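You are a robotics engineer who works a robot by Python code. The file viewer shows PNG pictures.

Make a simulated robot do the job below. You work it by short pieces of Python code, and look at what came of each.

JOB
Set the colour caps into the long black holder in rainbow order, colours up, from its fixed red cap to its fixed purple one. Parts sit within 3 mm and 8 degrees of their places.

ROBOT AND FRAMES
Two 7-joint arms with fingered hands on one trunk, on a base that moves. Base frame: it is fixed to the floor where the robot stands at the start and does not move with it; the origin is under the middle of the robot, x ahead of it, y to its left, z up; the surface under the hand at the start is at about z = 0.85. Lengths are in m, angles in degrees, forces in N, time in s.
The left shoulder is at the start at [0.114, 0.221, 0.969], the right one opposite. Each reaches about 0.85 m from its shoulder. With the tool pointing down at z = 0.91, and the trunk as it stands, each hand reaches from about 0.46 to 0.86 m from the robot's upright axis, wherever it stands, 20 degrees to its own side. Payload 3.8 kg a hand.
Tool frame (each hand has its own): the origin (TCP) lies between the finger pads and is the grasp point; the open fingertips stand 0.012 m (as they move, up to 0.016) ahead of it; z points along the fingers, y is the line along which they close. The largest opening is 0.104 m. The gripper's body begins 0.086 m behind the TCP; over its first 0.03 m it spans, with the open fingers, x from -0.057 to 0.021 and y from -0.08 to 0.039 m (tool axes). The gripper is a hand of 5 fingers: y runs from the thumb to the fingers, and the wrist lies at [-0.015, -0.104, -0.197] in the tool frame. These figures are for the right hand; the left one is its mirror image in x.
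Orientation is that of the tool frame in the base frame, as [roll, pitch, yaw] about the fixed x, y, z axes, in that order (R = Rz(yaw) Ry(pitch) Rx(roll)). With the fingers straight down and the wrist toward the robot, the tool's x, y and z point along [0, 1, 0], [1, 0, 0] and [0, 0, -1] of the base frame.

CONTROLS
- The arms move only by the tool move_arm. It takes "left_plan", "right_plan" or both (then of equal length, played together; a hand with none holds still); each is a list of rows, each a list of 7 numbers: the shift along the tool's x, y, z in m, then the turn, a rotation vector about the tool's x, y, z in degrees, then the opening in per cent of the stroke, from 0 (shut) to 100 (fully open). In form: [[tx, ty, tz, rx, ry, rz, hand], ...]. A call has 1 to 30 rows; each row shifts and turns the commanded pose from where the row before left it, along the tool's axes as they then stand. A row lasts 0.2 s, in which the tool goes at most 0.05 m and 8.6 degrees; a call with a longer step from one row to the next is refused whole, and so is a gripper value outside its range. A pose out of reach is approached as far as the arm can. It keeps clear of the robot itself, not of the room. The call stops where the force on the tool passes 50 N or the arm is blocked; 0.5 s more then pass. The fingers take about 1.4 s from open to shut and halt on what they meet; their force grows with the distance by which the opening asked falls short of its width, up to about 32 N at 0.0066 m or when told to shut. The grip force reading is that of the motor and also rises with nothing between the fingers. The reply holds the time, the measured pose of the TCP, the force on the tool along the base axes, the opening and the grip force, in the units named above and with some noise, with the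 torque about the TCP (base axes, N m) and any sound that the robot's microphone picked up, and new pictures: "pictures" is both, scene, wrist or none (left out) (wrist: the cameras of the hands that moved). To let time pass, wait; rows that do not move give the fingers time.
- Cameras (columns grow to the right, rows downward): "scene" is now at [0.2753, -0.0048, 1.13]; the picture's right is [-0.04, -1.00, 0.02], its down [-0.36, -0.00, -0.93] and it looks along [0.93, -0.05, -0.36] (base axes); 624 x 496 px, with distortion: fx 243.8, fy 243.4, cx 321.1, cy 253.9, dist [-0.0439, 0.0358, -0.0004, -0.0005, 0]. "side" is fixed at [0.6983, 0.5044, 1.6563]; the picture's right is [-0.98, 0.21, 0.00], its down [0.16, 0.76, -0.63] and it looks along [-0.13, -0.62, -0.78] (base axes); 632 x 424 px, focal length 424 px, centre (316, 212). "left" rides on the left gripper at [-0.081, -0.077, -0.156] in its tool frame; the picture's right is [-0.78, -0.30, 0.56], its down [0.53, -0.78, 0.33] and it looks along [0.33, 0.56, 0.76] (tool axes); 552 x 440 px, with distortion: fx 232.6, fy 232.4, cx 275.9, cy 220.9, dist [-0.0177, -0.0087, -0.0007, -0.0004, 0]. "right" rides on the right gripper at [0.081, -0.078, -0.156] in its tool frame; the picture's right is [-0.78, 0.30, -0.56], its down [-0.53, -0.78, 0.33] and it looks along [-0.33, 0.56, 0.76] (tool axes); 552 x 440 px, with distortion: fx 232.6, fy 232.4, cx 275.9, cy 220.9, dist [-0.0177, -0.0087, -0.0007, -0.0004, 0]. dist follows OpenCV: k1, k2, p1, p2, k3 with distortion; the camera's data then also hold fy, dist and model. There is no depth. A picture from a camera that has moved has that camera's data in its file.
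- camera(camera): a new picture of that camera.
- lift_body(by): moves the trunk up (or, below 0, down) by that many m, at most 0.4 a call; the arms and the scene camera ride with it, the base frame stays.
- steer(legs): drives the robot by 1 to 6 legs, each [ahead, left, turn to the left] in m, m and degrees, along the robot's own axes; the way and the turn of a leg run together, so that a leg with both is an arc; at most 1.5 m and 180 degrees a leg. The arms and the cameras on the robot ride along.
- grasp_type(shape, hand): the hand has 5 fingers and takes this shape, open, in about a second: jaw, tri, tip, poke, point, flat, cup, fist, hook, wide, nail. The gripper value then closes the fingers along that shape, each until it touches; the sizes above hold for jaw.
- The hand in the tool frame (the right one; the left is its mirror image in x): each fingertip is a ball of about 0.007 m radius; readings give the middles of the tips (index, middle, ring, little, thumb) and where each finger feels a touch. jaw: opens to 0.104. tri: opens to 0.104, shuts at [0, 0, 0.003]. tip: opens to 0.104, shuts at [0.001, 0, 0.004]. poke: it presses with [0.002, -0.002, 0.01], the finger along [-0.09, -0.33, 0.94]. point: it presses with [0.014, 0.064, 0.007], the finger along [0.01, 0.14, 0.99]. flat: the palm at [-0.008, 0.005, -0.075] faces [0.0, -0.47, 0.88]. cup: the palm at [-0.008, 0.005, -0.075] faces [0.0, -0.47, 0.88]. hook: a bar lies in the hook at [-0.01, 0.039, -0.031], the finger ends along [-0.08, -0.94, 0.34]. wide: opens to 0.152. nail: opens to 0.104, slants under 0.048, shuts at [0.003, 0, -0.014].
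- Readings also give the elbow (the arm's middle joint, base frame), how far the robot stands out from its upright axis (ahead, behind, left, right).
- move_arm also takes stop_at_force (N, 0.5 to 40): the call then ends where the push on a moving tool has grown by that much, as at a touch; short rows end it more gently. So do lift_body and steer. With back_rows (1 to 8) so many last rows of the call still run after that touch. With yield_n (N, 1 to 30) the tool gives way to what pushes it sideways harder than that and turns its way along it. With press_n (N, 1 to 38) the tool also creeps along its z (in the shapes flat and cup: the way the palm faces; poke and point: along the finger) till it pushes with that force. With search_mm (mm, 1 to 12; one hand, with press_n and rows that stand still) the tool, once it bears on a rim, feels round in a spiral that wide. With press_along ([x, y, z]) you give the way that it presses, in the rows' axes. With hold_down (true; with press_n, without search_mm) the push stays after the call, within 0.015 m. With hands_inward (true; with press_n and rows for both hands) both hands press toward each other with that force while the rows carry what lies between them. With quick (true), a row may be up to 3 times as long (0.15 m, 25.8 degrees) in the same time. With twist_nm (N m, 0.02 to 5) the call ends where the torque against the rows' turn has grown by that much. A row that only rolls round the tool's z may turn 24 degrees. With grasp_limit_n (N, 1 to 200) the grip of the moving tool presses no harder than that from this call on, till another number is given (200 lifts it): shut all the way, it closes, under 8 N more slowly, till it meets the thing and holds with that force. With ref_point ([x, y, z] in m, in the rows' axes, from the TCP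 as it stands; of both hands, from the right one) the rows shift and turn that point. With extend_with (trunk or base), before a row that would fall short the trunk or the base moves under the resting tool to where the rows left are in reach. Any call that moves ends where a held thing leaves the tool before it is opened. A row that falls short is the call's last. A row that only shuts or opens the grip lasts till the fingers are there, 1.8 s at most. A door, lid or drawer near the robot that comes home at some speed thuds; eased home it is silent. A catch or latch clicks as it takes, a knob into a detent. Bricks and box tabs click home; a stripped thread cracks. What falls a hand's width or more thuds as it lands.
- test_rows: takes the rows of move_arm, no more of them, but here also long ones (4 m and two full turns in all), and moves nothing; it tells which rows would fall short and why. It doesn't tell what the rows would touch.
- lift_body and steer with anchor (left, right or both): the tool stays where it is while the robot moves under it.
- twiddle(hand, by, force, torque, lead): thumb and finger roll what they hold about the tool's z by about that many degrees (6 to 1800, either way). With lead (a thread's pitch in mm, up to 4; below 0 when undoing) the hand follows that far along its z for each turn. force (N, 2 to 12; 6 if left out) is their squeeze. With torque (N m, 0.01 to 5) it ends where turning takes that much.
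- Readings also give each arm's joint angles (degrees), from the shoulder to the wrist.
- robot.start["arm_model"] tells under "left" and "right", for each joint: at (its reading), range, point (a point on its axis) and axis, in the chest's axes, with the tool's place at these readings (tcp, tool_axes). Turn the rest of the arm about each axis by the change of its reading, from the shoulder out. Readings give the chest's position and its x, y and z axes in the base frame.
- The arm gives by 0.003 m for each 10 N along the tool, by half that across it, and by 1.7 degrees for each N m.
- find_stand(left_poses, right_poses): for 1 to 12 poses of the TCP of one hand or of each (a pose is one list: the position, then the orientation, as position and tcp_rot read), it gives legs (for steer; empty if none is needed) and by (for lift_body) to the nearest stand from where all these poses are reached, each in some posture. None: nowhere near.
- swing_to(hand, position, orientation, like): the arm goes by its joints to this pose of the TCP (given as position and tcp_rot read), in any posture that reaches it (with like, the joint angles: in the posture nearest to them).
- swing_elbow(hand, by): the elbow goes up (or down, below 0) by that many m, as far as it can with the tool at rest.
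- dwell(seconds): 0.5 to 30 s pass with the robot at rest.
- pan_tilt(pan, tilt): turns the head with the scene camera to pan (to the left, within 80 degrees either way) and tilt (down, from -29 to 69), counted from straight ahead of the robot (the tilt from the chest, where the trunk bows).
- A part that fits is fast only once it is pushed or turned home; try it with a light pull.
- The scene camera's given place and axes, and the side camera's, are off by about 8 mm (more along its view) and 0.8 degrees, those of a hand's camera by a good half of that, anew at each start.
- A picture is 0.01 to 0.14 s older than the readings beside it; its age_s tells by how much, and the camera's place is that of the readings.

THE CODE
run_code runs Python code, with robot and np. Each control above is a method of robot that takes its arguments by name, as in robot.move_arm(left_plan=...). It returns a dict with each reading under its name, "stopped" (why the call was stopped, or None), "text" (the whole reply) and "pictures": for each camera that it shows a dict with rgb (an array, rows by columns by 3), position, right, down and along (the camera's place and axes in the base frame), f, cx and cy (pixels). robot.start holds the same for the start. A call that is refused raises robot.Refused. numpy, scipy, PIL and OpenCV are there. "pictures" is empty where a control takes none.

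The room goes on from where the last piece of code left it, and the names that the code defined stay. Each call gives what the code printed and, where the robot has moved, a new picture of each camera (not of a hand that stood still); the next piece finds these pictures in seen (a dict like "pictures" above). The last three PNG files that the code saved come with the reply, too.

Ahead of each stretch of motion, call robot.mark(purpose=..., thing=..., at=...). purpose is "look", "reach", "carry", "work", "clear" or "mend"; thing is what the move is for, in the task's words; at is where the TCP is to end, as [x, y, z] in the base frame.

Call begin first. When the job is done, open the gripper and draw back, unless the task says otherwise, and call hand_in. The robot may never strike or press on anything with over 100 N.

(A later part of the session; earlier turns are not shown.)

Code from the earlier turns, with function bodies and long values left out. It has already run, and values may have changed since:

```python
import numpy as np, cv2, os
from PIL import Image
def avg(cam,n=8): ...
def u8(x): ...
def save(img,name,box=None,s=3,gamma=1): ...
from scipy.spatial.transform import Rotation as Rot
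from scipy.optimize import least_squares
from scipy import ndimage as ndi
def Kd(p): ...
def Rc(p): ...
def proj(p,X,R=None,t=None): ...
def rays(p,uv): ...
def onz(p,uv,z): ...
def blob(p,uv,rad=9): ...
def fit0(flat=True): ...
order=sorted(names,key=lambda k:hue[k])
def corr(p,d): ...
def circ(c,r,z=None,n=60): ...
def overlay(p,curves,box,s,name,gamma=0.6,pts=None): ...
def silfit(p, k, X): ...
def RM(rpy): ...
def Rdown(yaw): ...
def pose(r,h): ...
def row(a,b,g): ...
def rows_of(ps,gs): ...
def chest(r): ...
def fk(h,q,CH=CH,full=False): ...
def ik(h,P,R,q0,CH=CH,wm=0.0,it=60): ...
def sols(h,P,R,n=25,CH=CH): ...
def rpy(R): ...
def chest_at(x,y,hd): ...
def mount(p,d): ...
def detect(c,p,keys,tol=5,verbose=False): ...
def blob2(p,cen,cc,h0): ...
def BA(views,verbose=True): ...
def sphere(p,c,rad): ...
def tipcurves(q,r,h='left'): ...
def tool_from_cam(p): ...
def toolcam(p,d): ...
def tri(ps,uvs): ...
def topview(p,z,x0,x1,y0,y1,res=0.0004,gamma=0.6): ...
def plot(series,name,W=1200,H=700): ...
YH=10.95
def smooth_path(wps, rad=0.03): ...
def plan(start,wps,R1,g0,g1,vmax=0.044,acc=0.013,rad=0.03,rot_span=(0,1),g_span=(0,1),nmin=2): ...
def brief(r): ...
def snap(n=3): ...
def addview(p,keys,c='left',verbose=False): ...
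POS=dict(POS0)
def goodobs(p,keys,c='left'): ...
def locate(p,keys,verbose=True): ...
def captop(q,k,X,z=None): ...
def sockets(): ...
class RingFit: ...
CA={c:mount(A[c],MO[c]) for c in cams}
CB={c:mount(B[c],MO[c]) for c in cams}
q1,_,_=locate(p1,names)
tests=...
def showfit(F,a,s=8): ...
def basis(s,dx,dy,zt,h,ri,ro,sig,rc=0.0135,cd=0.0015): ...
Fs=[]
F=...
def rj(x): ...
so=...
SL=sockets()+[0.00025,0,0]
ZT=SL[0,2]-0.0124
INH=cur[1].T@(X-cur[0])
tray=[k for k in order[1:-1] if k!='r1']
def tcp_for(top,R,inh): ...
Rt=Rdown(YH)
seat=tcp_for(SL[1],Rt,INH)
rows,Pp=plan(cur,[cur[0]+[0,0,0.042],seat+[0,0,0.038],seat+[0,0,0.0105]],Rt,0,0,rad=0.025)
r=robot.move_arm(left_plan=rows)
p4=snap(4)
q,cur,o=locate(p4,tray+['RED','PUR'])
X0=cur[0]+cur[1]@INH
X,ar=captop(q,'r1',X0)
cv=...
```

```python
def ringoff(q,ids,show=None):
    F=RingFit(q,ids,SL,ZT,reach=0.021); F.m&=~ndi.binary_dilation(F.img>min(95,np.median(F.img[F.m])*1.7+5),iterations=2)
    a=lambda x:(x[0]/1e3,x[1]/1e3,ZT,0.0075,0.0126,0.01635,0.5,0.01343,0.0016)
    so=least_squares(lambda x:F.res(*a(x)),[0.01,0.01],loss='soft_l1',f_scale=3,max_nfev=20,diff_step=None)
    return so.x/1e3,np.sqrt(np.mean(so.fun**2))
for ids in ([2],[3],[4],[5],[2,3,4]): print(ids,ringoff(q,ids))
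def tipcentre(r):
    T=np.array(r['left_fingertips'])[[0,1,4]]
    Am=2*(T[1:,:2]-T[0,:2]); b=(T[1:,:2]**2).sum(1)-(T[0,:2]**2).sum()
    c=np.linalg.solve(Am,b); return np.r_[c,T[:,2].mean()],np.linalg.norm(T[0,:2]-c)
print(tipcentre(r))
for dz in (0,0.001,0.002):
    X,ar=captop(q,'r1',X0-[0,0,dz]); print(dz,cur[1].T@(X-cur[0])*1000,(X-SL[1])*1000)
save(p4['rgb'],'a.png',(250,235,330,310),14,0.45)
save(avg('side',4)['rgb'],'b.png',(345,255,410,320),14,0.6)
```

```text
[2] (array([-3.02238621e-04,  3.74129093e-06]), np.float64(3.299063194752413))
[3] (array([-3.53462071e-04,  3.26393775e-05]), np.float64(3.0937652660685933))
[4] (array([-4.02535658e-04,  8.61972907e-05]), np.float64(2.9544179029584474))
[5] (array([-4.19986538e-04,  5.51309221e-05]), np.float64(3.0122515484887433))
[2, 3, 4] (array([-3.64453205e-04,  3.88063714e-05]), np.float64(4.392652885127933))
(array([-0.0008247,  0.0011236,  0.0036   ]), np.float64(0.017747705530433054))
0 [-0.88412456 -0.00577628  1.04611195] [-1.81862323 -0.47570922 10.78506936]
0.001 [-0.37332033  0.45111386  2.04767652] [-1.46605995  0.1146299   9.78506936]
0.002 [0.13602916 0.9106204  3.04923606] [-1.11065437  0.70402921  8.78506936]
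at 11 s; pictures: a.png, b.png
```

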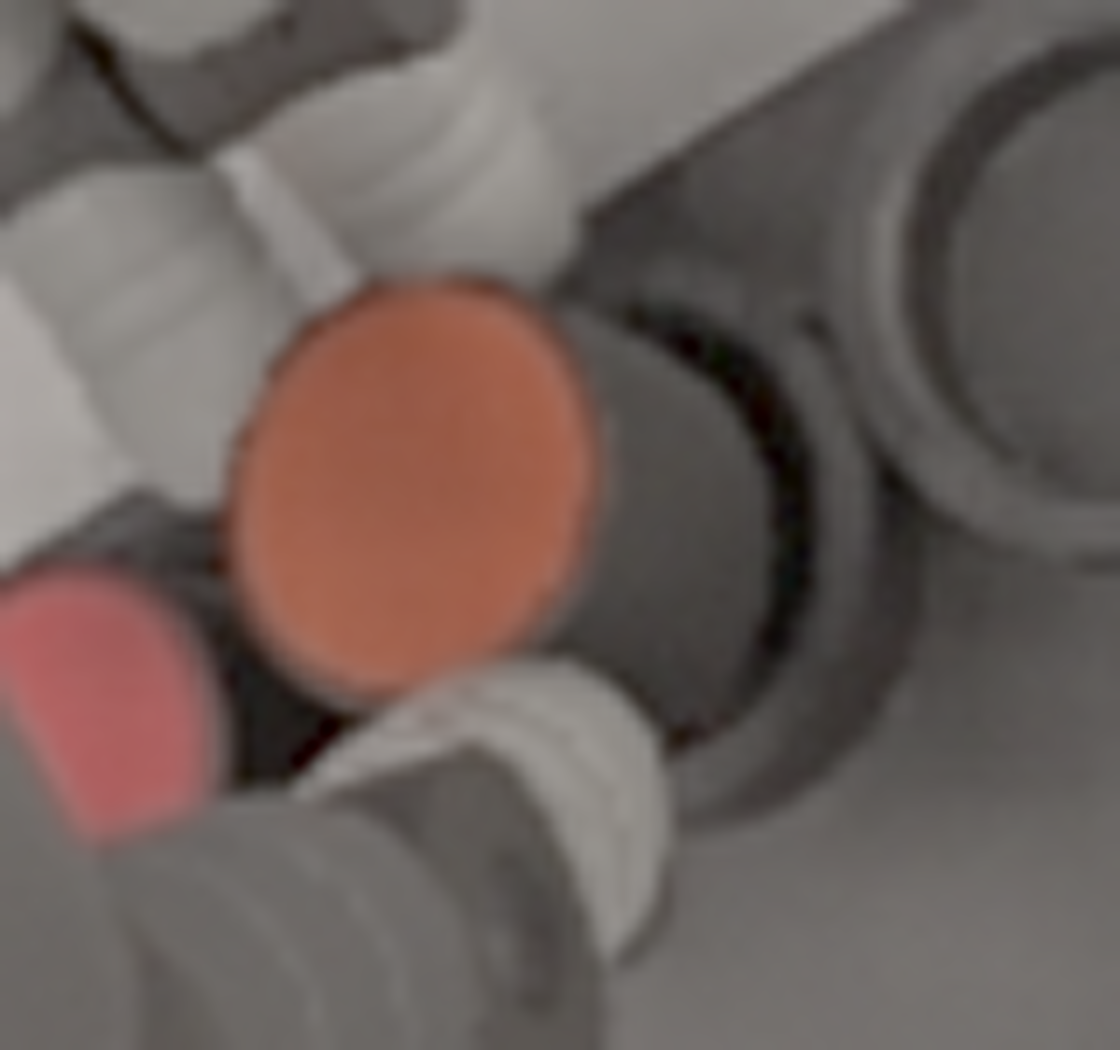

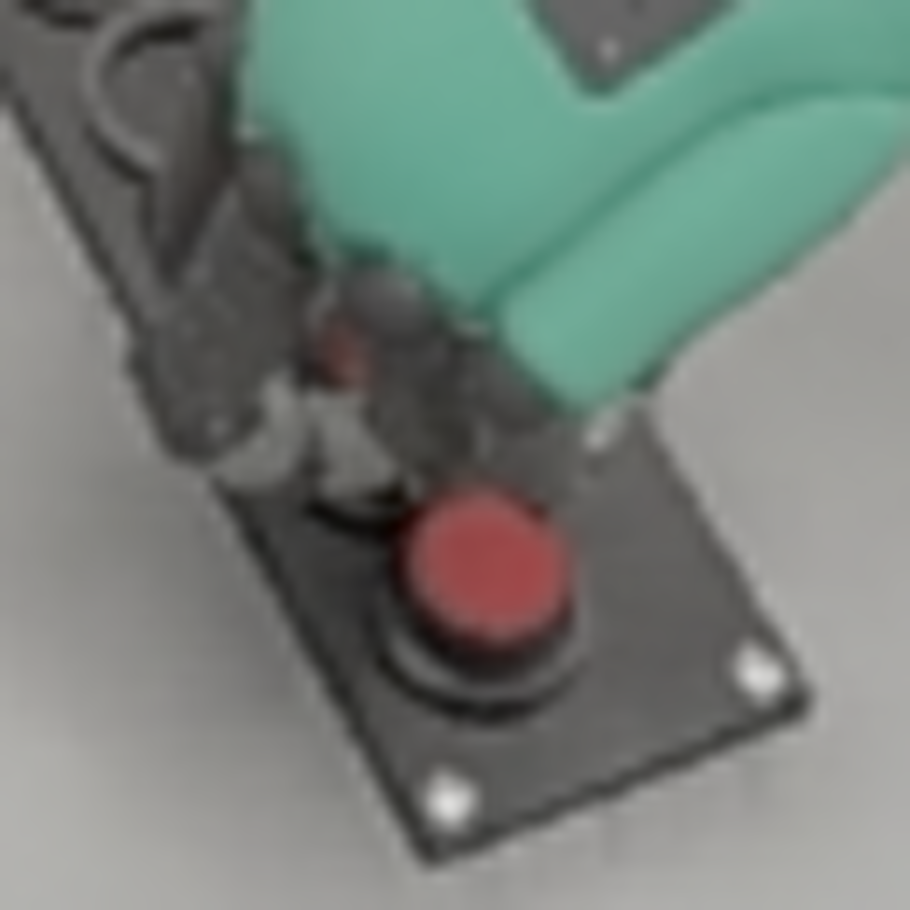

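```python
def rel_rows(R,ds,g): return [[*[float(v) for v in R.T@np.array(d)],0,0,0,g] for d in ds]
rows=rel_rows(cur[1],[[0.00105,-0.0002,-0.002],[0,0,-0.003],[0,0,-0.003],[0,0,-0.0018]],0)
r=robot.move_arm(left_plan=rows,stop_at_force=5); brief(r); print(tipcentre(r))
p5=snap(4); q,cur,o=locate(p5,tray+['PUR']); print(ringoff(q,[2,3,4]))
X,ar=captop(q,'r1',SL[1]); print(X,ar,'in tool',cur[1].T@(X-cur[0])*1000,'vs socket',(X-SL[1])*1000)
cv=[(circ(X,0.0117),(0,255,0))]+[(circ(SL[i],0.0135,ZT),(0,255,255)) for i in range(1,3)]
overlay(q,cv,(250,235,330,310),14,'a.png',gamma=0.45)
```

```text
t 12.2 pos [0.4909 0.0865 0.8784] rot [-180.0, -0.2, 100.7] F [0.0, -0.4, -1.1] w 0.0184 gf 6.9 stop None
    ['left_touch: [[-0.0061, 0.0129, 0.0043], [0.0048, 0.0099, 0.0028], -, -, [-0.0009, -0.0097, 0.002]]', "left joints allow a turn about the tool's z of: [140.0, -50.0]"]
(array([-0.00080019,  0.00111662,  0.00363333]), np.float64(0.01773947197337871))
  loc [0.4913 0.0845 0.8788] [ 1.7988e+02 -1.5000e-01  1.0076e+02] n 8 rms 0.07 vs cam [0.8 0.2 0.5]
(array([-4.55195870e-04,  3.06902614e-06]), np.float64(4.762548961538712))
[0.49189687 0.0842991  0.87659474] 0.9243790465545711 in tool [-0.28738847  0.523206    2.18781062] vs socket [-0.30416118 -0.74090922  0.        ]
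at 12 s; pictures: scene, left, side, a.png
```

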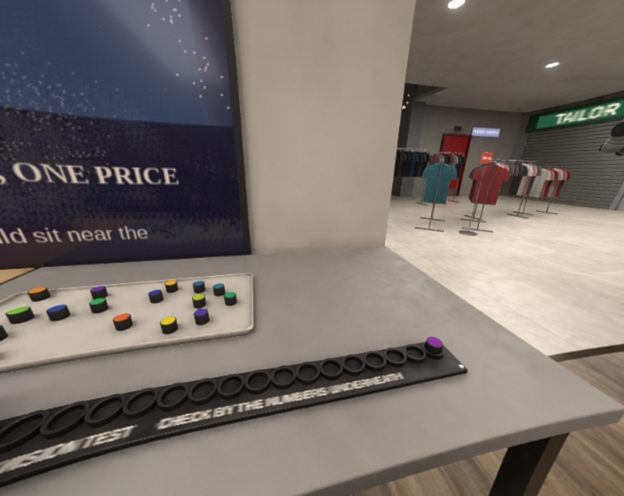

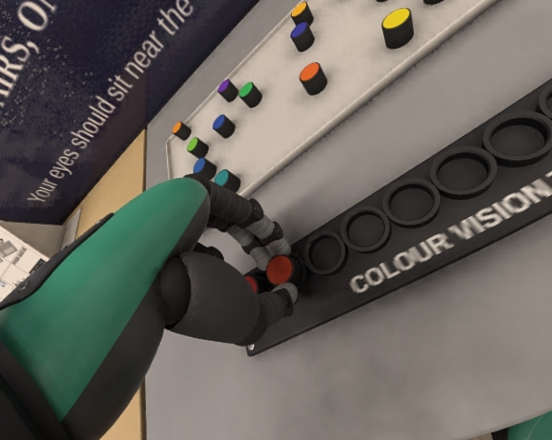

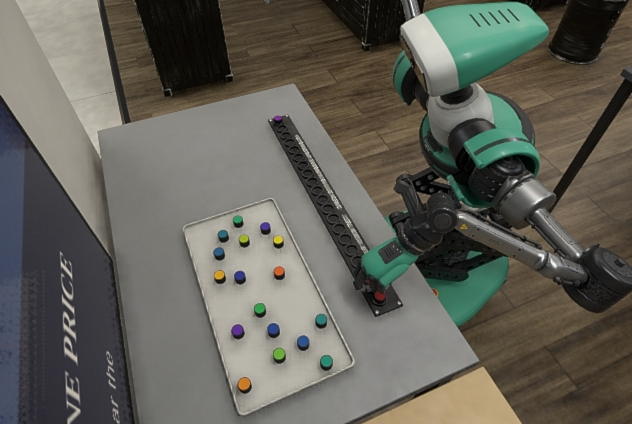

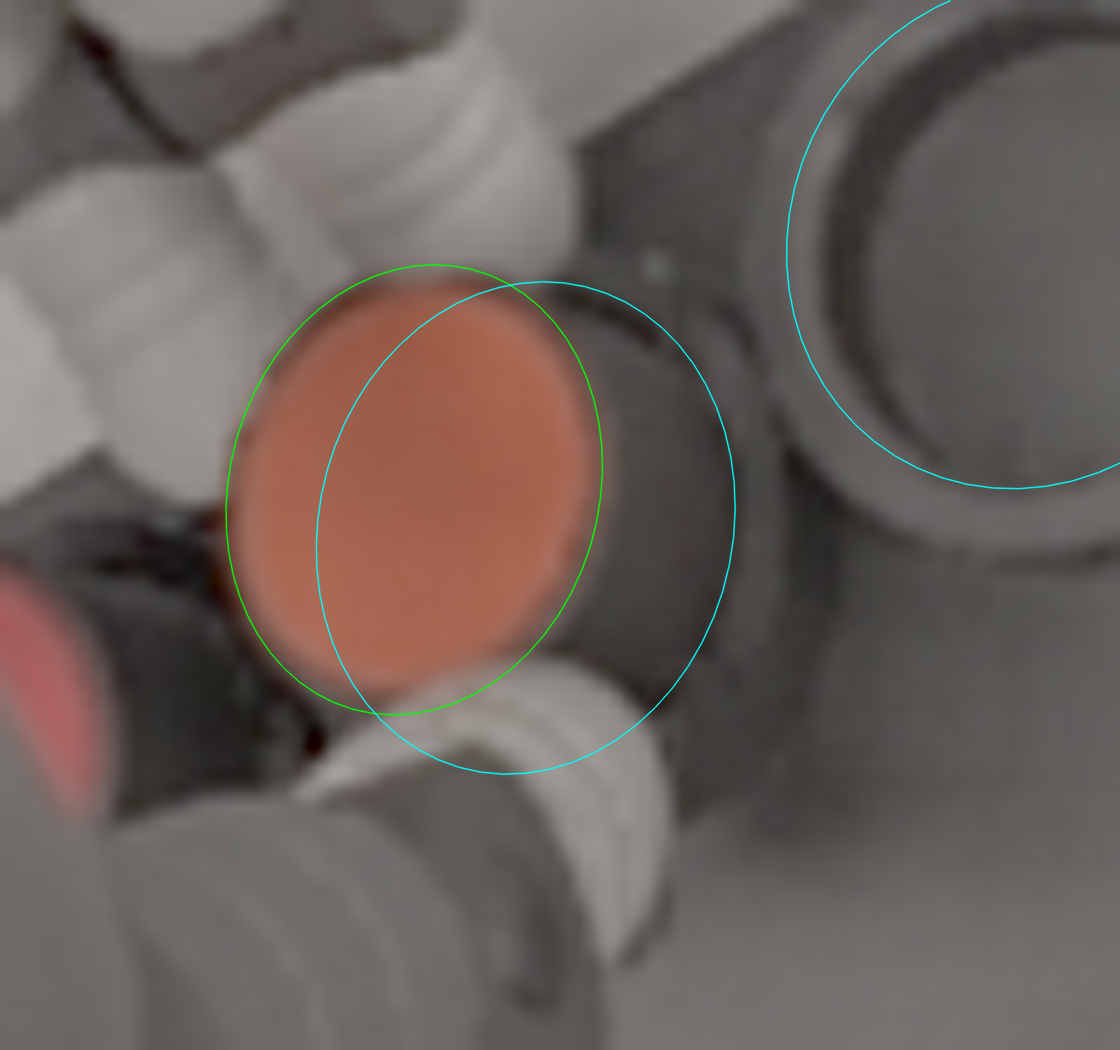

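```python
qs=CB['side']; g=qs['rgb'].mean(2)
cor=onz(qs,[(183,227),(273,197),(356,364),(240,416)],0.8607)[:,:2]
cen=cor.mean(0); RIM=[]
for i in range(4):
    a,b=cor[i],cor[(i+1)%4]; d=(b-a)/np.linalg.norm(b-a); n=np.array([-d[1],d[0]]); n*=np.sign(n@(a-cen))
    pts=[]
    for t in np.linspace(0.12,0.88,30):
        ds=np.arange(-0.006,0.005,0.0002); Xs=np.c_[a+(b-a)*t+np.outer(ds,n),np.full(len(ds),0.8607)]; uv=proj(qs,Xs)
        pr=ndi.map_coordinates(g,[uv[:,1],uv[:,0]],order=3); pr=pr-ndi.gaussian_filter1d(pr,12)
        pts.append(Xs[np.argmax(pr[8:-5])+8,:2])
    pts=np.array(pts); u=(pts-a)@d; v=(pts-a)@n; co=np.polyfit(u,v,1); ok=np.abs(v-np.polyval(co,u))<0.001; co=np.polyfit(u[ok],v[ok],1)
    d2=d+n*co[0]; d2/=np.linalg.norm(d2); n2=np.array([-d2[1],d2[0]]); n2*=np.sign(n2@n)
    RIM.append((a+n*co[1],n2)); print(np.degrees(np.arctan2(n2[1],n2[0])).round(1),ok.sum(),'r1 dist',((a+n*co[1]-POS['r1'][:2])@n2).round(4))
FT=[((-0.009,0.0265),0.0095),((0.009,0.0265),0.0095),((0.0,-0.028),0.0105)]
def clearance(k,yaw,others):
    R=Rdown(yaw); c=1; rm=1
    for (x,y),rad in FT:
        P=(POS[k]+R@[x,y,0])[:2]
        for o_ in others: c=min(c,np.linalg.norm(P-POS[o_][:2])-rad-0.0117)
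        for a,n in RIM: rm=min(rm,(a-P)@n-0.0015-0.006)
    return c,rm
seq=order[1:-1]
for i,k in enumerate(seq):
    if i==0: continue
    print(k,' '.join('%d:(%d,%d)'%(dy,*np.round(np.array(clearance(k,YH+dy,seq[i+1:]))*1000).clip(-99,30)) for dy in (-80,-60,-45,-30,-15,0,15,30,45,60,80)))
```

```text
-78.0 29 r1 dist 0.2916
-168.1 30 r1 dist 0.029
101.9 30 r1 dist 0.1648
11.9 30 r1 dist 0.197
o1 -80:(30,30) -60:(30,30) -45:(30,30) -30:(30,30) -15:(30,28) 0:(30,27) 15:(30,28) 30:(30,30) 45:(30,30) 60:(30,30) 80:(30,30)
o2 -80:(30,3) -60:(30,-5) -45:(30,-9) -30:(30,-11) -15:(30,-12) 0:(30,-11) 15:(30,-12) 30:(30,-12) 45:(30,-9) 60:(30,-5) 80:(30,2)
am -80:(12,23) -60:(4,15) -45:(-2,11) -30:(-6,8) -15:(-6,8) 0:(-1,9) 15:(6,8) 30:(13,8) 45:(18,10) 60:(13,14) 80:(11,22)
y -80:(3,23) -60:(2,14) -45:(2,8) -30:(7,4) -15:(13,1) 0:(20,0) 15:(27,1) 30:(30,3) 45:(23,8) 60:(15,13) 80:(7,23)
yg -80:(7,30) -60:(3,30) -45:(4,30) -30:(4,30) -15:(3,30) 0:(6,30) 15:(8,30) 30:(10,30) 45:(15,30) 60:(15,30) 80:(10,30)
lg -80:(3,30) -60:(6,30) -45:(11,30) -30:(11,30) -15:(5,30) 0:(1,30) 15:(2,30) 30:(6,30) 45:(12,30) 60:(6,30) 80:(2,30)
g1 -80:(3,30) -60:(6,30) -45:(11,30) -30:(18,30) -15:(15,30) 0:(12,30) 15:(12,30) 30:(13,30) 45:(11,30) 60:(8,30) 80:(4,30)
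g2 -80:(26,7) -60:(22,7) -45:(20,9) -30:(16,13) -15:(9,19) 0:(4,25) 15:(3,28) 30:(5,21) 45:(3,15) 60:(3,11) 80:(9,7)
g3 -80:(9,-12) -60:(11,-8) -45:(9,-4) -30:(11,2) -15:(16,8) 0:(22,7) 15:(29,1) 30:(30,-5) 45:(30,-9) 60:(27,-11) 80:(17,-12)
c1 -80:(30,13) -60:(30,4) -45:(26,-2) -30:(19,-7) -15:(13,-10) 0:(9,-11) 15:(8,-10) 30:(11,-7) 45:(8,-3) 60:(9,3) 80:(15,12)
c2 -80:(9,30) -60:(18,30) -45:(26,30) -30:(29,30) -15:(22,30) 0:(15,30) 15:(8,30) 30:(2,30) 45:(0,30) 60:(2,30) 80:(0,30)
c3 -80:(30,30) -60:(30,30) -45:(30,26) -30:(30,23) -15:(30,23) 0:(30,24) 15:(30,23) 30:(30,23) 45:(30,25) 60:(30,29) 80:(30,30)
b1 -80:(17,30) -60:(15,30) -45:(17,30) -30:(15,30) -15:(16,30) 0:(20,30) 15:(26,30) 30:(30,30) 45:(30,30) 60:(30,30) 80:(30,30)
b2 -80:(30,30) -60:(24,30) -45:(21,30) -30:(21,30) -15:(22,30) 0:(21,30) 15:(23,30) 30:(27,30) 45:(30,30) 60:(30,30) 80:(30,30)
in -80:(30,30) -60:(30,30) -45:(30,30) -30:(30,30) -15:(30,30) 0:(30,30) 15:(30,30) 30:(30,30) 45:(30,30) 60:(30,30) 80:(30,30)
v1 -80:(30,30) -60:(30,28) -45:(30,22) -30:(30,18) -15:(30,15) 0:(30,14) 15:(30,15) 30:(30,17) 45:(30,22) 60:(30,27) 80:(30,30)
v2 -80:(30,22) -60:(30,14) -45:(30,10) -30:(30,7) -15:(30,7) 0:(30,8) 15:(30,7) 30:(30,7) 45:(30,10) 60:(30,13) 80:(30,21)
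at 12 s; pictures: none, as the robot has not moved
```

```python
LOG=[]
def mv(rows,**kw):
    r=robot.move_arm(left_plan=rows,**kw); LOG.append(dict(rows=np.array(rows),stopped=r['stopped'],read=pose(r,'left'),loc=None)); brief(r); return r
LOG.append(dict(rows=np.zeros((0,7)),stopped=None,read=pose(r,'left'),loc=cur))
r=mv(rel_rows(cur[1],[[0,0.0003,-0.0007],[0,0,-0.0006]],0),stop_at_force=3)
p6=snap(3); q,cur,o=locate(p6,tray+['PUR']); LOG[-1]['loc']=cur
X,ar=captop(q,'r1',SL[1]); print(X,ar,'in tool',cur[1].T@(X-cur[0])*1000,'vs socket',(X-SL[1])*1000, tipcentre(r))
```

```text
t 12.9 pos [0.4907 0.0863 0.8777] rot [179.9, -0.2, 100.7] F [0.5, 1.2, 1.3] w 0.0184 gf 6.7 stop None
    ['left_touch: [[-0.0066, 0.0131, 0.0035], [0.0064, 0.0097, 0.0027], -, -, [-0.0016, -0.0096, 0.0032]]', "left joints allow a turn about the tool's z of: [140.0, -50.0]"]
  loc [0.4908 0.0855 0.878 ] [ 1.7990e+02 -1.3000e-01  1.0071e+02] n 8 rms 0.07 vs cam [ 1.1 -0.9 -0.6]
[0.49114535 0.08517612 0.87659474] 0.9012843846160665 in tool [-0.37286669  0.23809488  1.44484463] vs socket [-1.05568516  0.13610869  0.        ] (array([-0.00058615,  0.00105565,  0.00353333]), np.float64(0.017668980974284963))
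at 13 s; pictures: scene, side
```

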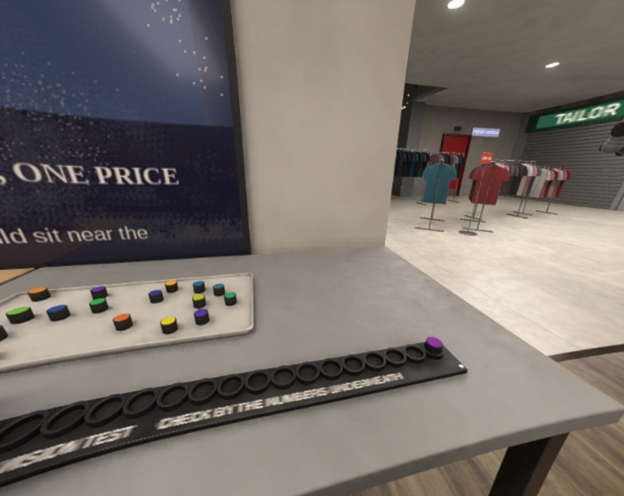

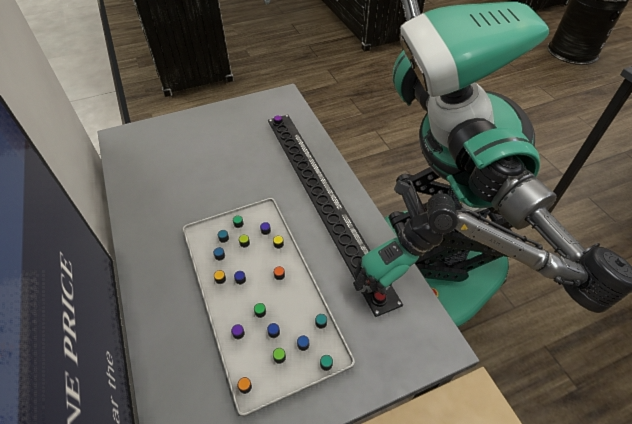

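```python
G=31
YAW=dict(o1=0,o2=0,am=30,y=0,yg=25,lg=-30,g1=0,g2=-20,g3=0,c1=-60,c2=0,c3=0,b1=0,b2=0,v1=0,v2=0); YAW['in']=0
DZ={k:-0.001 for k in seq}; DZ['o2']=0.0012; DZ['y']=0.0
INH0=np.array([-0.0003,0.0008,0])
placed={}
def fl(v): return [float(x) for x in v]
def grasp_pose(k):
    R=Rdown(YH+YAW[k]); return POS[k]-R@INH0+[0,0,DZ[k]],R
def keys_now(): return list(tray)+['RED','PUR']
def look(n=3):
    global q,cur,pic
    pic=snap(n); q,cur,o=locate(pic,keys_now()); LOG[-1]['loc']=cur; return o
def release(k):
    robot.mark(purpose='clear',thing=NAME[k]+' colour cap',at=fl(cur[0]))
    return mv([[0,0,0,0,0,0,G]])
def approach(k):
    P,R=grasp_pose(k)
    rows,_=plan(cur,[cur[0]+[0,0,0.042],P+[0,0,0.046],P+[0,0,0.021]],R,G,G,rad=0.025,rot_span=(0.2,0.9))
    robot.mark(purpose='reach',thing=NAME[k]+' colour cap',at=fl(P))
    r=mv(rows); look()
    X,ar=captop(q,k,POS[k]); print('  cap seen off',((X-POS[k])*1000).round(1),round(ar,2),'hand off',((cur[0]-P)*1000).round(1))
    return r
NAME=dict(r1='red-orange',o1='deep orange',o2='orange',am='amber',y='yellow',yg='yellow-green',lg='lime green',g1='green',g2='sea green',g3='green-teal',c1='teal',c2='teal-blue',c3='steel blue',b1='blue',b2='dark blue',v1='blue-violet',v2='violet'); NAME['in']='indigo'
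r=release('r1'); look()
X,ar=captop(q,'r1',SL[1]); print('placed off',((X-SL[1])*1000).round(1),ar)
r=approach('o1')
```

```text
t 14.4 pos [0.4902 0.085  0.8762] rot [-180.0, -0.2, 100.7] F [-0.3, 0.0, -0.7] w 0.0319 gf 0.0 stop None
    ['left_mean force: [0.3, 0.25, 0.74]', 'right_mean force: [0.09, 0.21, 0.03]', "left joints allow a turn about the tool's z of: [140.0, -50.0]"]
  loc [0.4908 0.0852 0.8771] [-1.7998e+02 -1.6000e-01  1.0072e+02] n 8 rms 0.06 vs cam [ 0.5 -0.4 -1. ]
placed off [-1.  -0.3  0. ] 0.908757159896243
t 16.6 pos [0.6792 0.0169 0.8941] rot [179.9, 0.0, 101.3] F [0.0, 0.1, -0.1] w 0.0319 gf 0.0 stop None
    ["left joints allow a turn about the tool's z of: [120.0, -120.0]"]
  loc [0.6805 0.0151 0.8927] [ 1.7991e+02 -7.0000e-02  1.0125e+02] n 10 rms 0.07 vs cam [ 0.5 -1.4  1. ]
  cap seen off [-0.1  0.1  0. ] 0.91 hand off [ 1.4 -0.1 21.5]
at 17 s; pictures: scene, left, side
```

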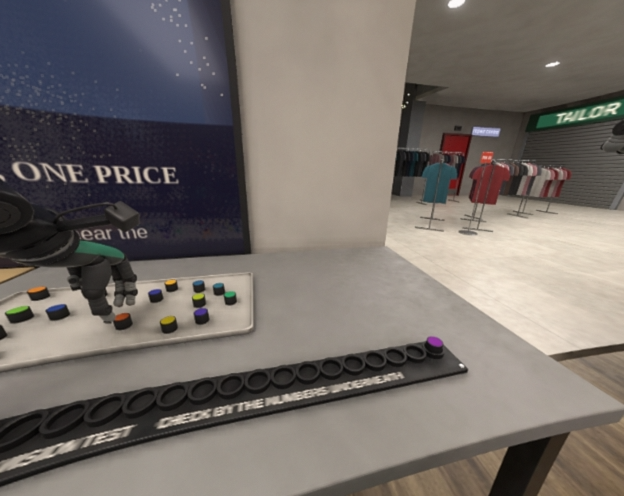

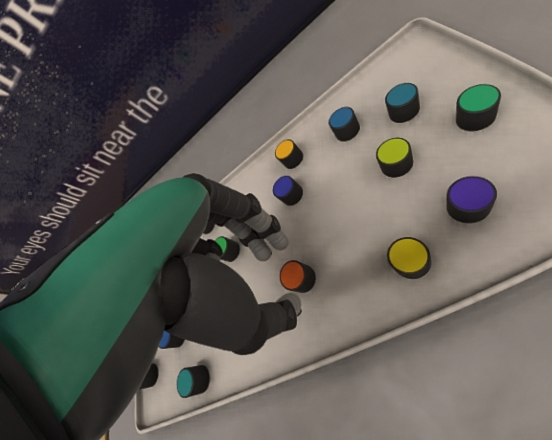

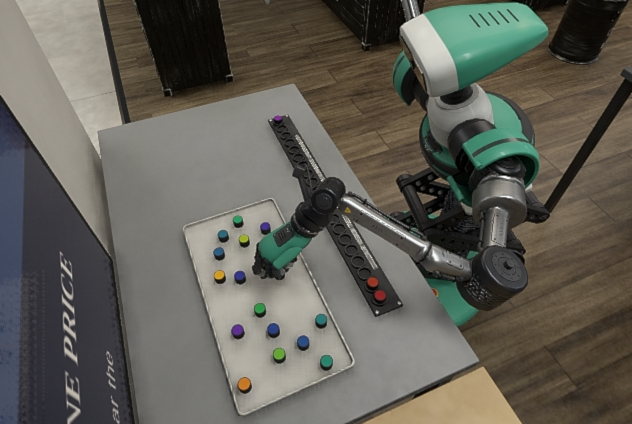

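```python
def cmd_R():
    R=np.eye(3); est=[]
    for L in LOG:
        for rw in L['rows']: R=R@Rot.from_rotvec(rw[3:6],degrees=True).as_matrix()
        if L['loc'] is not None: est.append(L['loc'][1]@R.T)
    return Rot.from_matrix(est[-12:]).mean().as_matrix()@R
def now(): return cur[0],cmd_R()
def approach(k):
    P,R=grasp_pose(k)
    rows,_=plan(now(),[cur[0]+[0,0,0.042],P+[0,0,0.046],P+[0,0,0.021]],R,G,G,rad=0.025,rot_span=(0.2,0.9))
    robot.mark(purpose='reach',thing=NAME[k]+' colour cap',at=fl(P))
    r=mv(rows); look()
    X,ar=captop(q,k,POS[k]); print('  cap seen off',((X-POS[k])*1000).round(1),round(ar,2),'hand off',((cur[0]-P)*1000).round(1))
    return r
def grab(k):
    global INH,TZ0
    P,R=grasp_pose(k); d=P-cur[0]
    rows=rel_rows(cmd_R(),[[d[0]*.6,d[1]*.6,d[2]*.27],[d[0]*.4,d[1]*.4,d[2]*.48],[0,0,d[2]*.25]],G)+[[0,0,0,0,0,0,G-3],[0,0,0,0,0,0,0]]
    r=mv(rows,grasp_limit_n=10); tray.remove(k); look()
    X,ar=captop(q,k,POS[k]); INH=cur[1].T@(X-cur[0]); tc,rad=tipcentre(r); TZ0=tc[2]
    print('  grabbed: cap moved',((X-POS[k])*1000).round(1),'area',round(ar,2),'in hand',(INH*1000).round(1),'tips',(tc*1000).round(1),round(rad*1000,1))
    return r
def inhand(k,r):
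    tc,rad=tipcentre(r); z0=INH[2]+0.5*(tc[2]-TZ0)+0.5*0.0009
    zs=z0+np.arange(-0.004,0.0041,0.0002); X1,ar=captop(q,k,cur[0]+cur[1]@[INH[0],INH[1],z0])
    a=cur[1].T@(X1-cur[0]); c=cur[1].T@(q['position']-cur[0]); cand=c+np.outer((zs-c[2])/(a[2]-c[2]),a-c)
    pr=np.array([INH[0]*.5-0.00015,INH[1]*.4+0.0002,z0]); cost=(((cand-pr)/[0.0006,0.0006,0.0006])**2).sum(1)
    return cand[cost.argmin()],ar,cost.min()
def carry(k,i,lift=0.042):
    global INH2,OFF
    R=Rdown(YH); seat=SL[i]-R@(INH*[1,.5,1]+[0,0,0.001])
    rows,_=plan(now(),[cur[0]+[0,0,lift],seat+[0,0,0.040],seat+[0,0,0.012]],R,0,0,rad=0.025,rot_span=(0.15,0.85))
    robot.mark(purpose='carry',thing=NAME[k]+' colour cap to socket %d of the holder'%i,at=fl(seat))
    r=mv(rows); look(); return measure(k,i,r)
def measure(k,i,r):
    global INH2,OFF
    ids=[j for j in (i+1,i+2,i+3) if j<19]
    ro,rms=ringoff(q,ids) if ids else (np.zeros(2),0)
    INH2,ar,c=inhand(k,r); X=cur[0]+cur[1]@INH2; OFF=SL[i]+[*ro,0]-X
    print('  hover: ring off',(ro*1000).round(1),'rms',round(rms,1),'in hand',(INH2*1000).round(1),'area',round(ar,2),'cost',round(c,1),'to go',(OFF*1000).round(1),'tips',(tipcentre(r)[0]*1000).round(1))
    cv=[(circ(X,0.0117),(0,255,0)),(circ(X,0.0117,X[2]-0.0183),(255,0,0))]+[(circ(SL[j]+[*ro,0],0.0135,ZT),(0,255,255)) for j in range(i,min(i+3,20))]
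    overlay(q,cv,(235,215,365,320),8,'a.png',gamma=0.45)
    return r
r=grab('o1'); r=carry('o1',2)
```

```text
t 18.8 pos [0.6794 0.0161 0.8718] rot [179.9, 0.0, 101.3] F [0.1, 1.1, 0.1] w 0.0189 gf 4.9 stop None
    ['left_mean force: [0.05, -0.02, 0.18]', 'left_touch: [-, [0.0039, 0.007, 0.0038], -, -, [-0.0013, -0.0132, 0.0031]]', 'right_mean force: [0.03, 0.01, -0.19]', "left joints allow a turn about the tool's z of: [130.0, -130.0]"]
  loc [0.6797 0.016  0.872 ] [ 1.7983e+02 -4.0000e-02  1.0124e+02] n 9 rms 0.07 vs cam [ 0.6 -0.7  0.8]
  grabbed: cap moved [-2.3 -1.4  0. ] area 0.93 in hand [-1.9 -2.5 -0.3] tips [-4.4 -2.   3.9] 19.5
t 21.1 pos [0.497  0.0547 0.8873] rot [179.9, -0.1, 101.3] F [0.0, -0.2, 0.8] w 0.016 gf 7.1 stop None
    ['left_touch: [[-0.0069, 0.0112, 0.0038], [0.0056, 0.0066, 0.0029], -, -, [-0.0016, -0.0119, 0.0033]]', "left joints allow a turn about the tool's z of: [140.0, -40.0]"]
  loc [0.4986 0.0547 0.8869] [179.84   0.   101.2 ] n 7 rms 0.08 vs cam [ 0.4 -1.6  0.8]
  hover: ring off [-0.5  0.2] rms 4.6 in hand [-2.2 -0.8  0.5] area 0.91 cost 4.0 to go [-0.3  0.4 -9.8] tips [-3.3 -0.2  3.4]
at 21 s; pictures: scene, left, side, a.png
```

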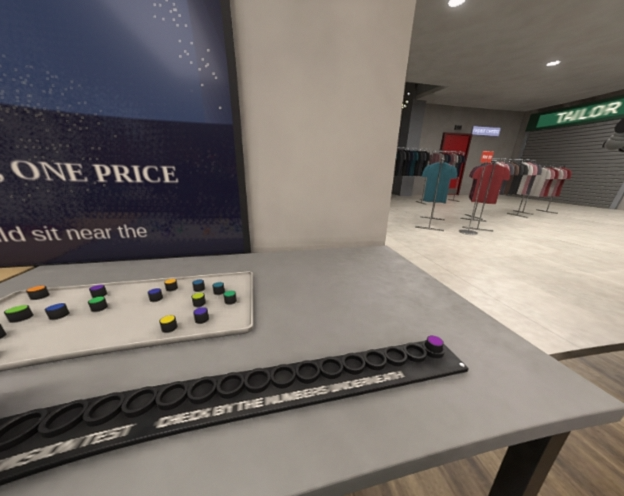

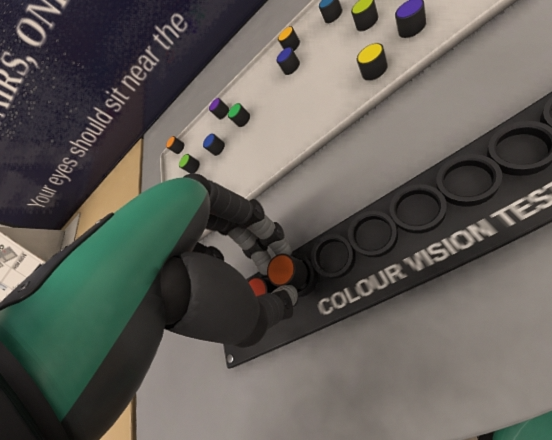

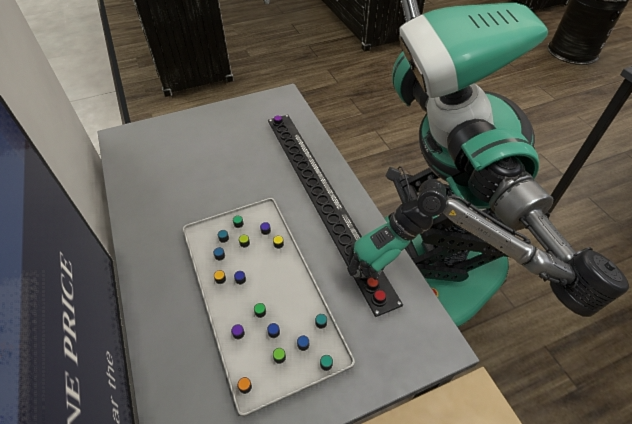

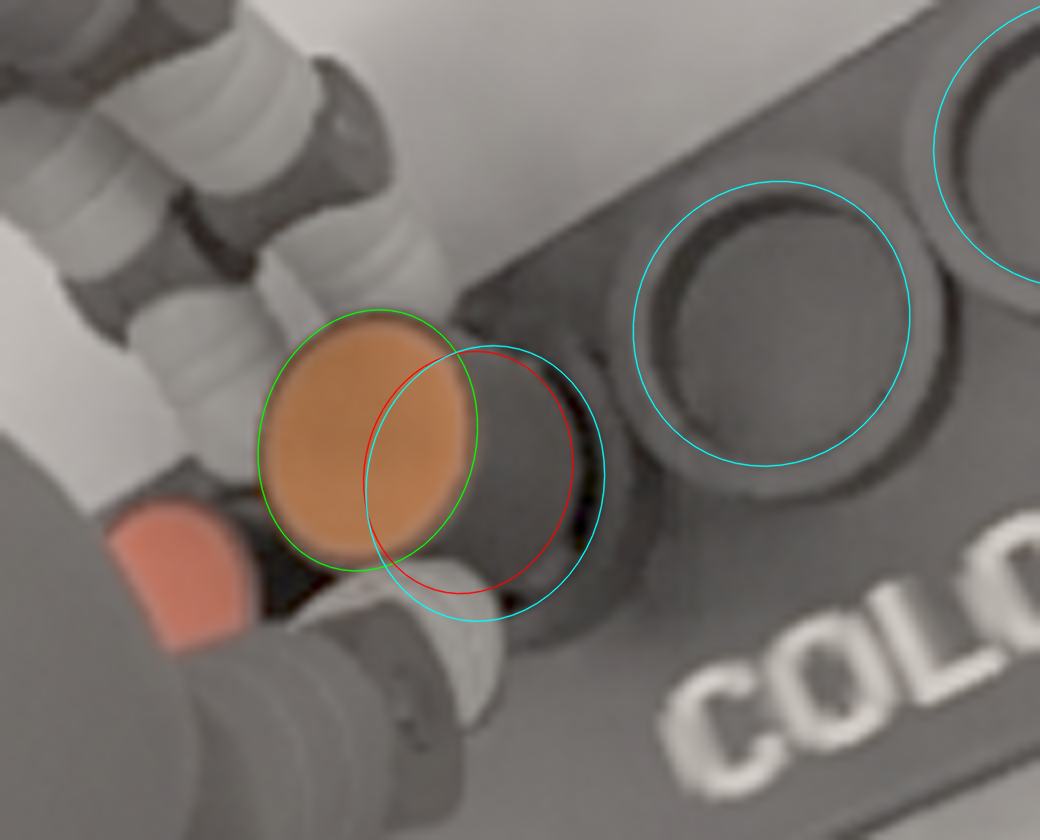

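```python
def insert(k,i,extra=0.0005):
    d=OFF-[0,0,extra]; z0=cur[0][2]; n=max(2,int(np.ceil((-d[2]-0.002)/0.0036))); dz=(d[2]+0.002)/n
    r=mv(rel_rows(cmd_R(),[[d[0],d[1],-0.002]]+[[0,0,dz]]*n,0),stop_at_force=5); look()
    X,ar=captop(q,k,SL[i]); a=cur[1].T@(X-cur[0]); short=(cur[0][2]-(z0+OFF[2]))
    ok=short<0.0012 and np.linalg.norm((X-SL[i])[:2])<0.0022 and np.linalg.norm(r['left_wrist_force'])<7
    print('  set: short by %.1f'%(short*1000),'cap off',((X-SL[i])*1000).round(1),'in hand',(a*1000).round(1),'OK' if ok else 'CHECK')
    return ok
def letgo(k,i):
    release(k); look()
    X,ar=captop(q,k,SL[i]); print('  placed off',((X-SL[i])*1000).round(1),round(ar,2)); placed[k]=i
    return np.linalg.norm((X-SL[i])[:2])<0.0022
if insert('o1',2) and letgo('o1',2): r=approach('o2')
```

```text
t 22.3 pos [0.4975 0.0562 0.8781] rot [179.9, 0.0, 101.3] F [-0.4, -0.7, 0.5] w 0.0161 gf 6.7 stop None
    ['left_touch: [[-0.0072, 0.011, 0.0042], [0.0044, 0.0078, 0.0023], -, -, [-0.0013, -0.0119, 0.003]]', "left joints allow a turn about the tool's z of: [210.0, -50.0]"]
  loc [0.4985 0.0552 0.8774] [ 1.7983e+02 -2.0000e-02  1.0123e+02] n 7 rms 0.07 vs cam [ 0.3 -1.   0.6]
  set: short by 0.2 cap off [-0.2  0.4  0. ] in hand [-2.  -0.7  0.8] OK
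t 23.8 pos [0.4975 0.0562 0.8782] rot [179.9, 0.0, 101.3] F [0.5, 0.3, 0.5] w 0.0315 gf 0.2 stop None
    ['left_mean force: [-0.09, -0.09, -0.14]', 'right_mean force: [-0.13, 0.03, 0.05]', "left joints allow a turn about the tool's z of: [210.0, -50.0]"]
  loc [0.4986 0.0552 0.8774] [ 1.7981e+02 -1.0000e-02  1.0122e+02] n 7 rms 0.07 vs cam [ 0.3 -0.9  0.6]
  placed off [-0.8 -0.7  0. ] 0.91
t 26.7 pos [0.7757 0.2371 0.894 ] rot [-179.9, -0.1, 101.0] F [-0.3, -0.2, 0.6] w 0.0315 gf 0.0 stop None
    ["left joints allow a turn about the tool's z of: [10.0, -60.0]"]
  loc [0.776  0.2352 0.8945] [ 1.7991e+02 -5.0000e-02  1.0112e+02] n 4 rms 0.06 vs cam [ 1.3 -0.7 -0.3]
  cap seen off [-0.  0.  0.] 0.9 hand off [ 0.1 -0.3 21.1]
at 27 s; pictures: scene, left, side
```

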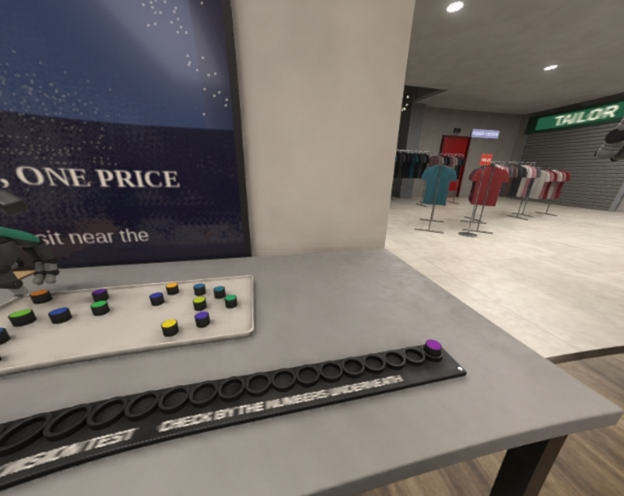

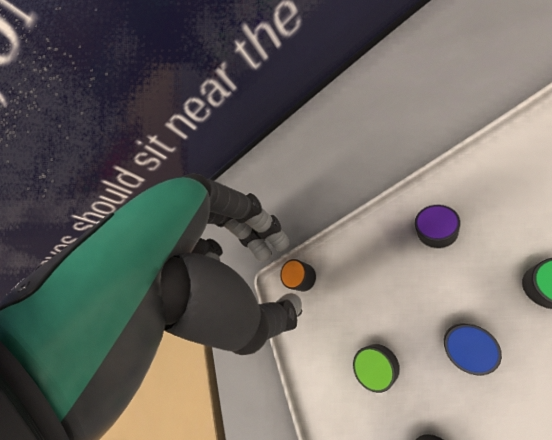

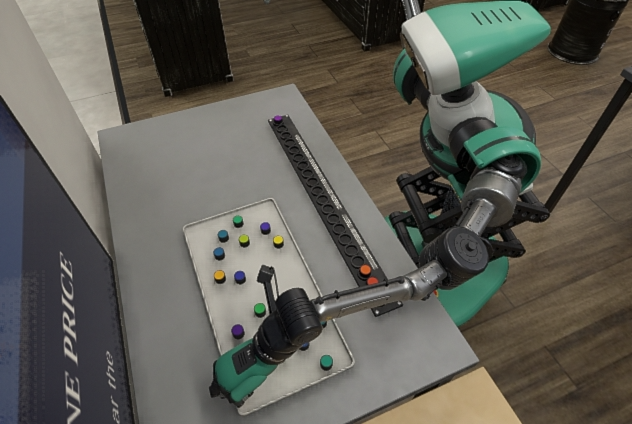

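```python
r=grab('o2'); print(r['left_fingertips'])
save(pic['rgb'],'a.png',(235,215,345,325),9,0.6)
```

```text
t 28.7 pos [0.7753 0.2354 0.8739] rot [180.0, -0.1, 101.0] F [0.6, 0.1, -0.2] w 0.0234 gf 7.0 stop None
    ['left_mean force: [0.06, -0.06, 0.14]', 'left_touch: [[-0.0058, 0.0134, 0.0028], [0.0051, 0.012, 0.0031], -, -, [-0.0006, -0.0094, 0.002]]', 'right_mean force: [-0.11, -0.01, -0.16]', "left joints allow a turn about the tool's z of: [20.0, -60.0]"]
  loc [0.7757 0.235  0.8736] [ 1.7977e+02 -5.0000e-02  1.0109e+02] n 3 rms 0.06 vs cam [ 0.4 -0.9  0.5]
  grabbed: cap moved [-0.6  0.6  0. ] area 0.89 in hand [0.8 0.7 1.3] tips [-0.1  1.   2.5] 17.7
[[-0.0079, 0.0169, 0.0035], [0.0092, 0.0161, 0.0027], [0.0247, -0.0063, -0.0632], [0.0358, -0.0082, -0.0681], [-0.0001, -0.0167, 0.0014]]
at 29 s; pictures: scene, left, side, a.png
```

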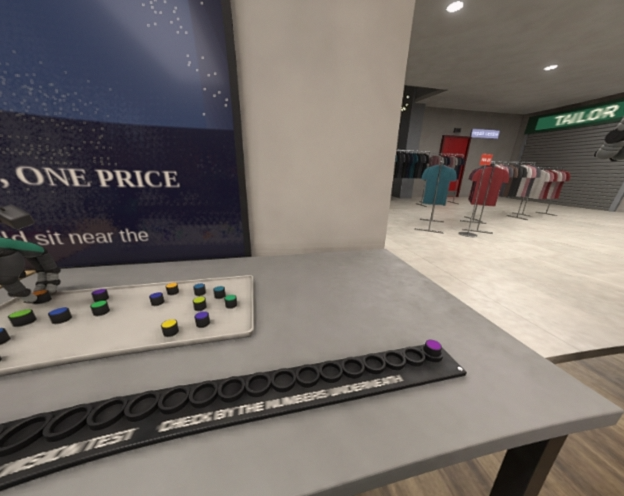

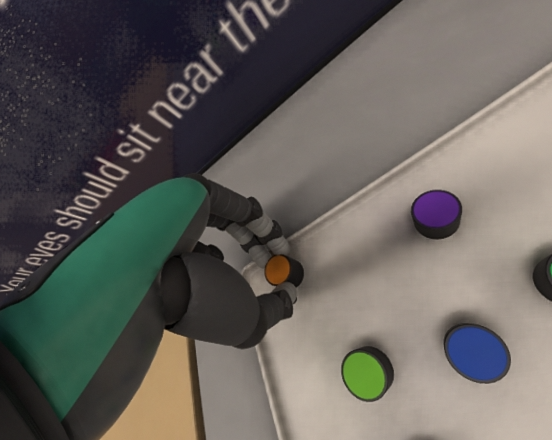

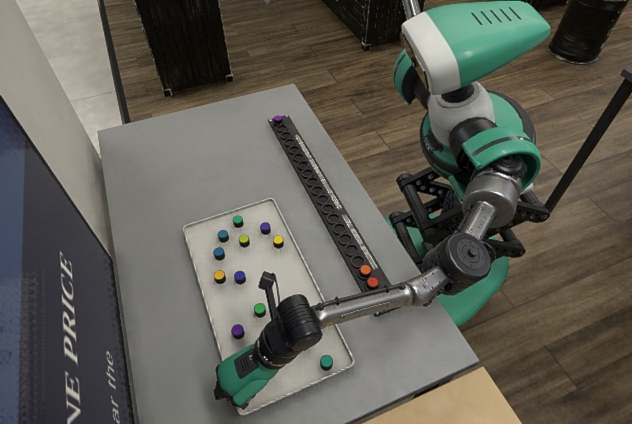

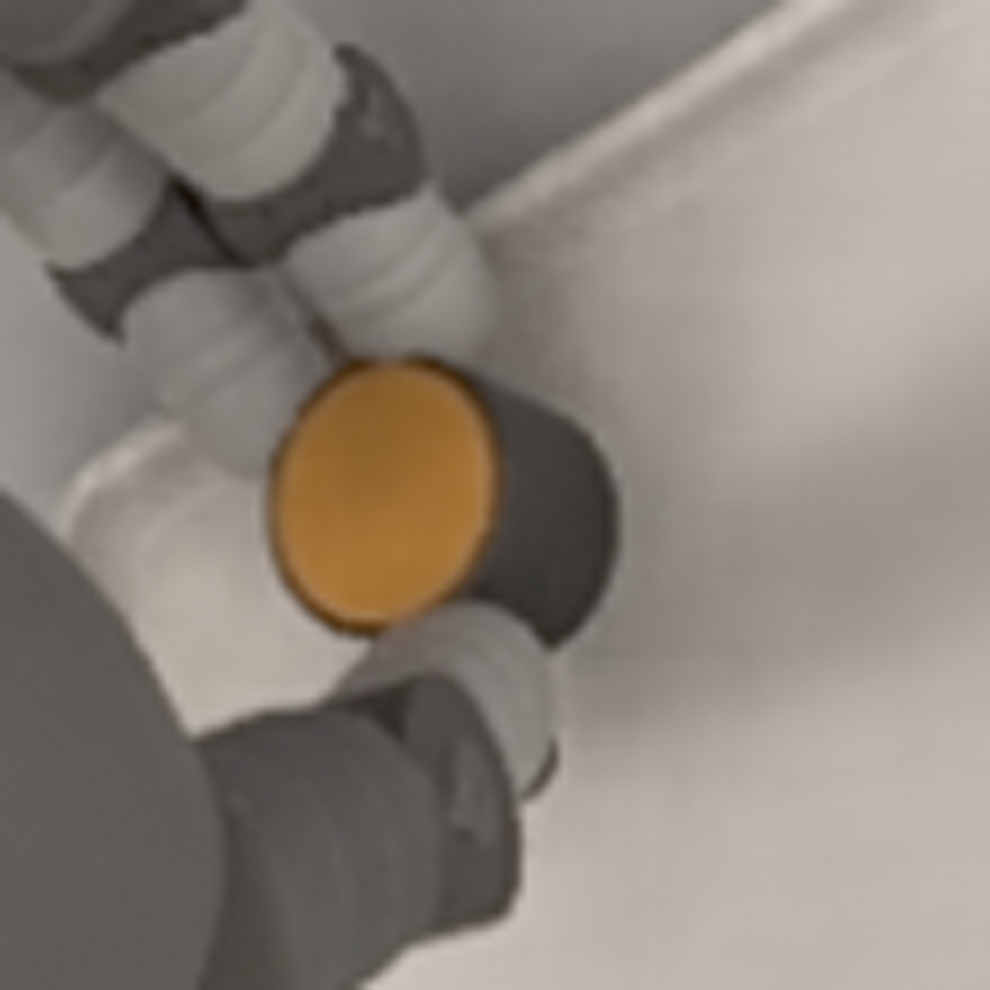

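```python
r=carry('o2',3)
```

```text
t 31.8 pos [0.5044 0.0206 0.8908] rot [180.0, -0.1, 101.0] F [0.5, -0.1, -0.4] w 0.0174 gf 6.8 stop None
    ['left_touch: [[-0.0061, 0.0116, 0.0044], [0.0055, 0.0102, 0.0033], -, -, [-0.001, -0.0102, 0.0029]]', "left joints allow a turn about the tool's z of: [210.0, -40.0]"]
  loc [0.5041 0.0196 0.8908] [ 1.7985e+02 -1.2000e-01  1.0112e+02] n 10 rms 0.11 vs cam [0.8 0.3 0.5]
  hover: ring off [-0.4 -0.2] rms 5.0 in hand [0.1 0.6 2.4] area 0.9 cost 0.2 to go [ -0.4   0.3 -11.8] tips [-1.3  1.5  3.8]
at 32 s; pictures: scene, left, side, a.png
```

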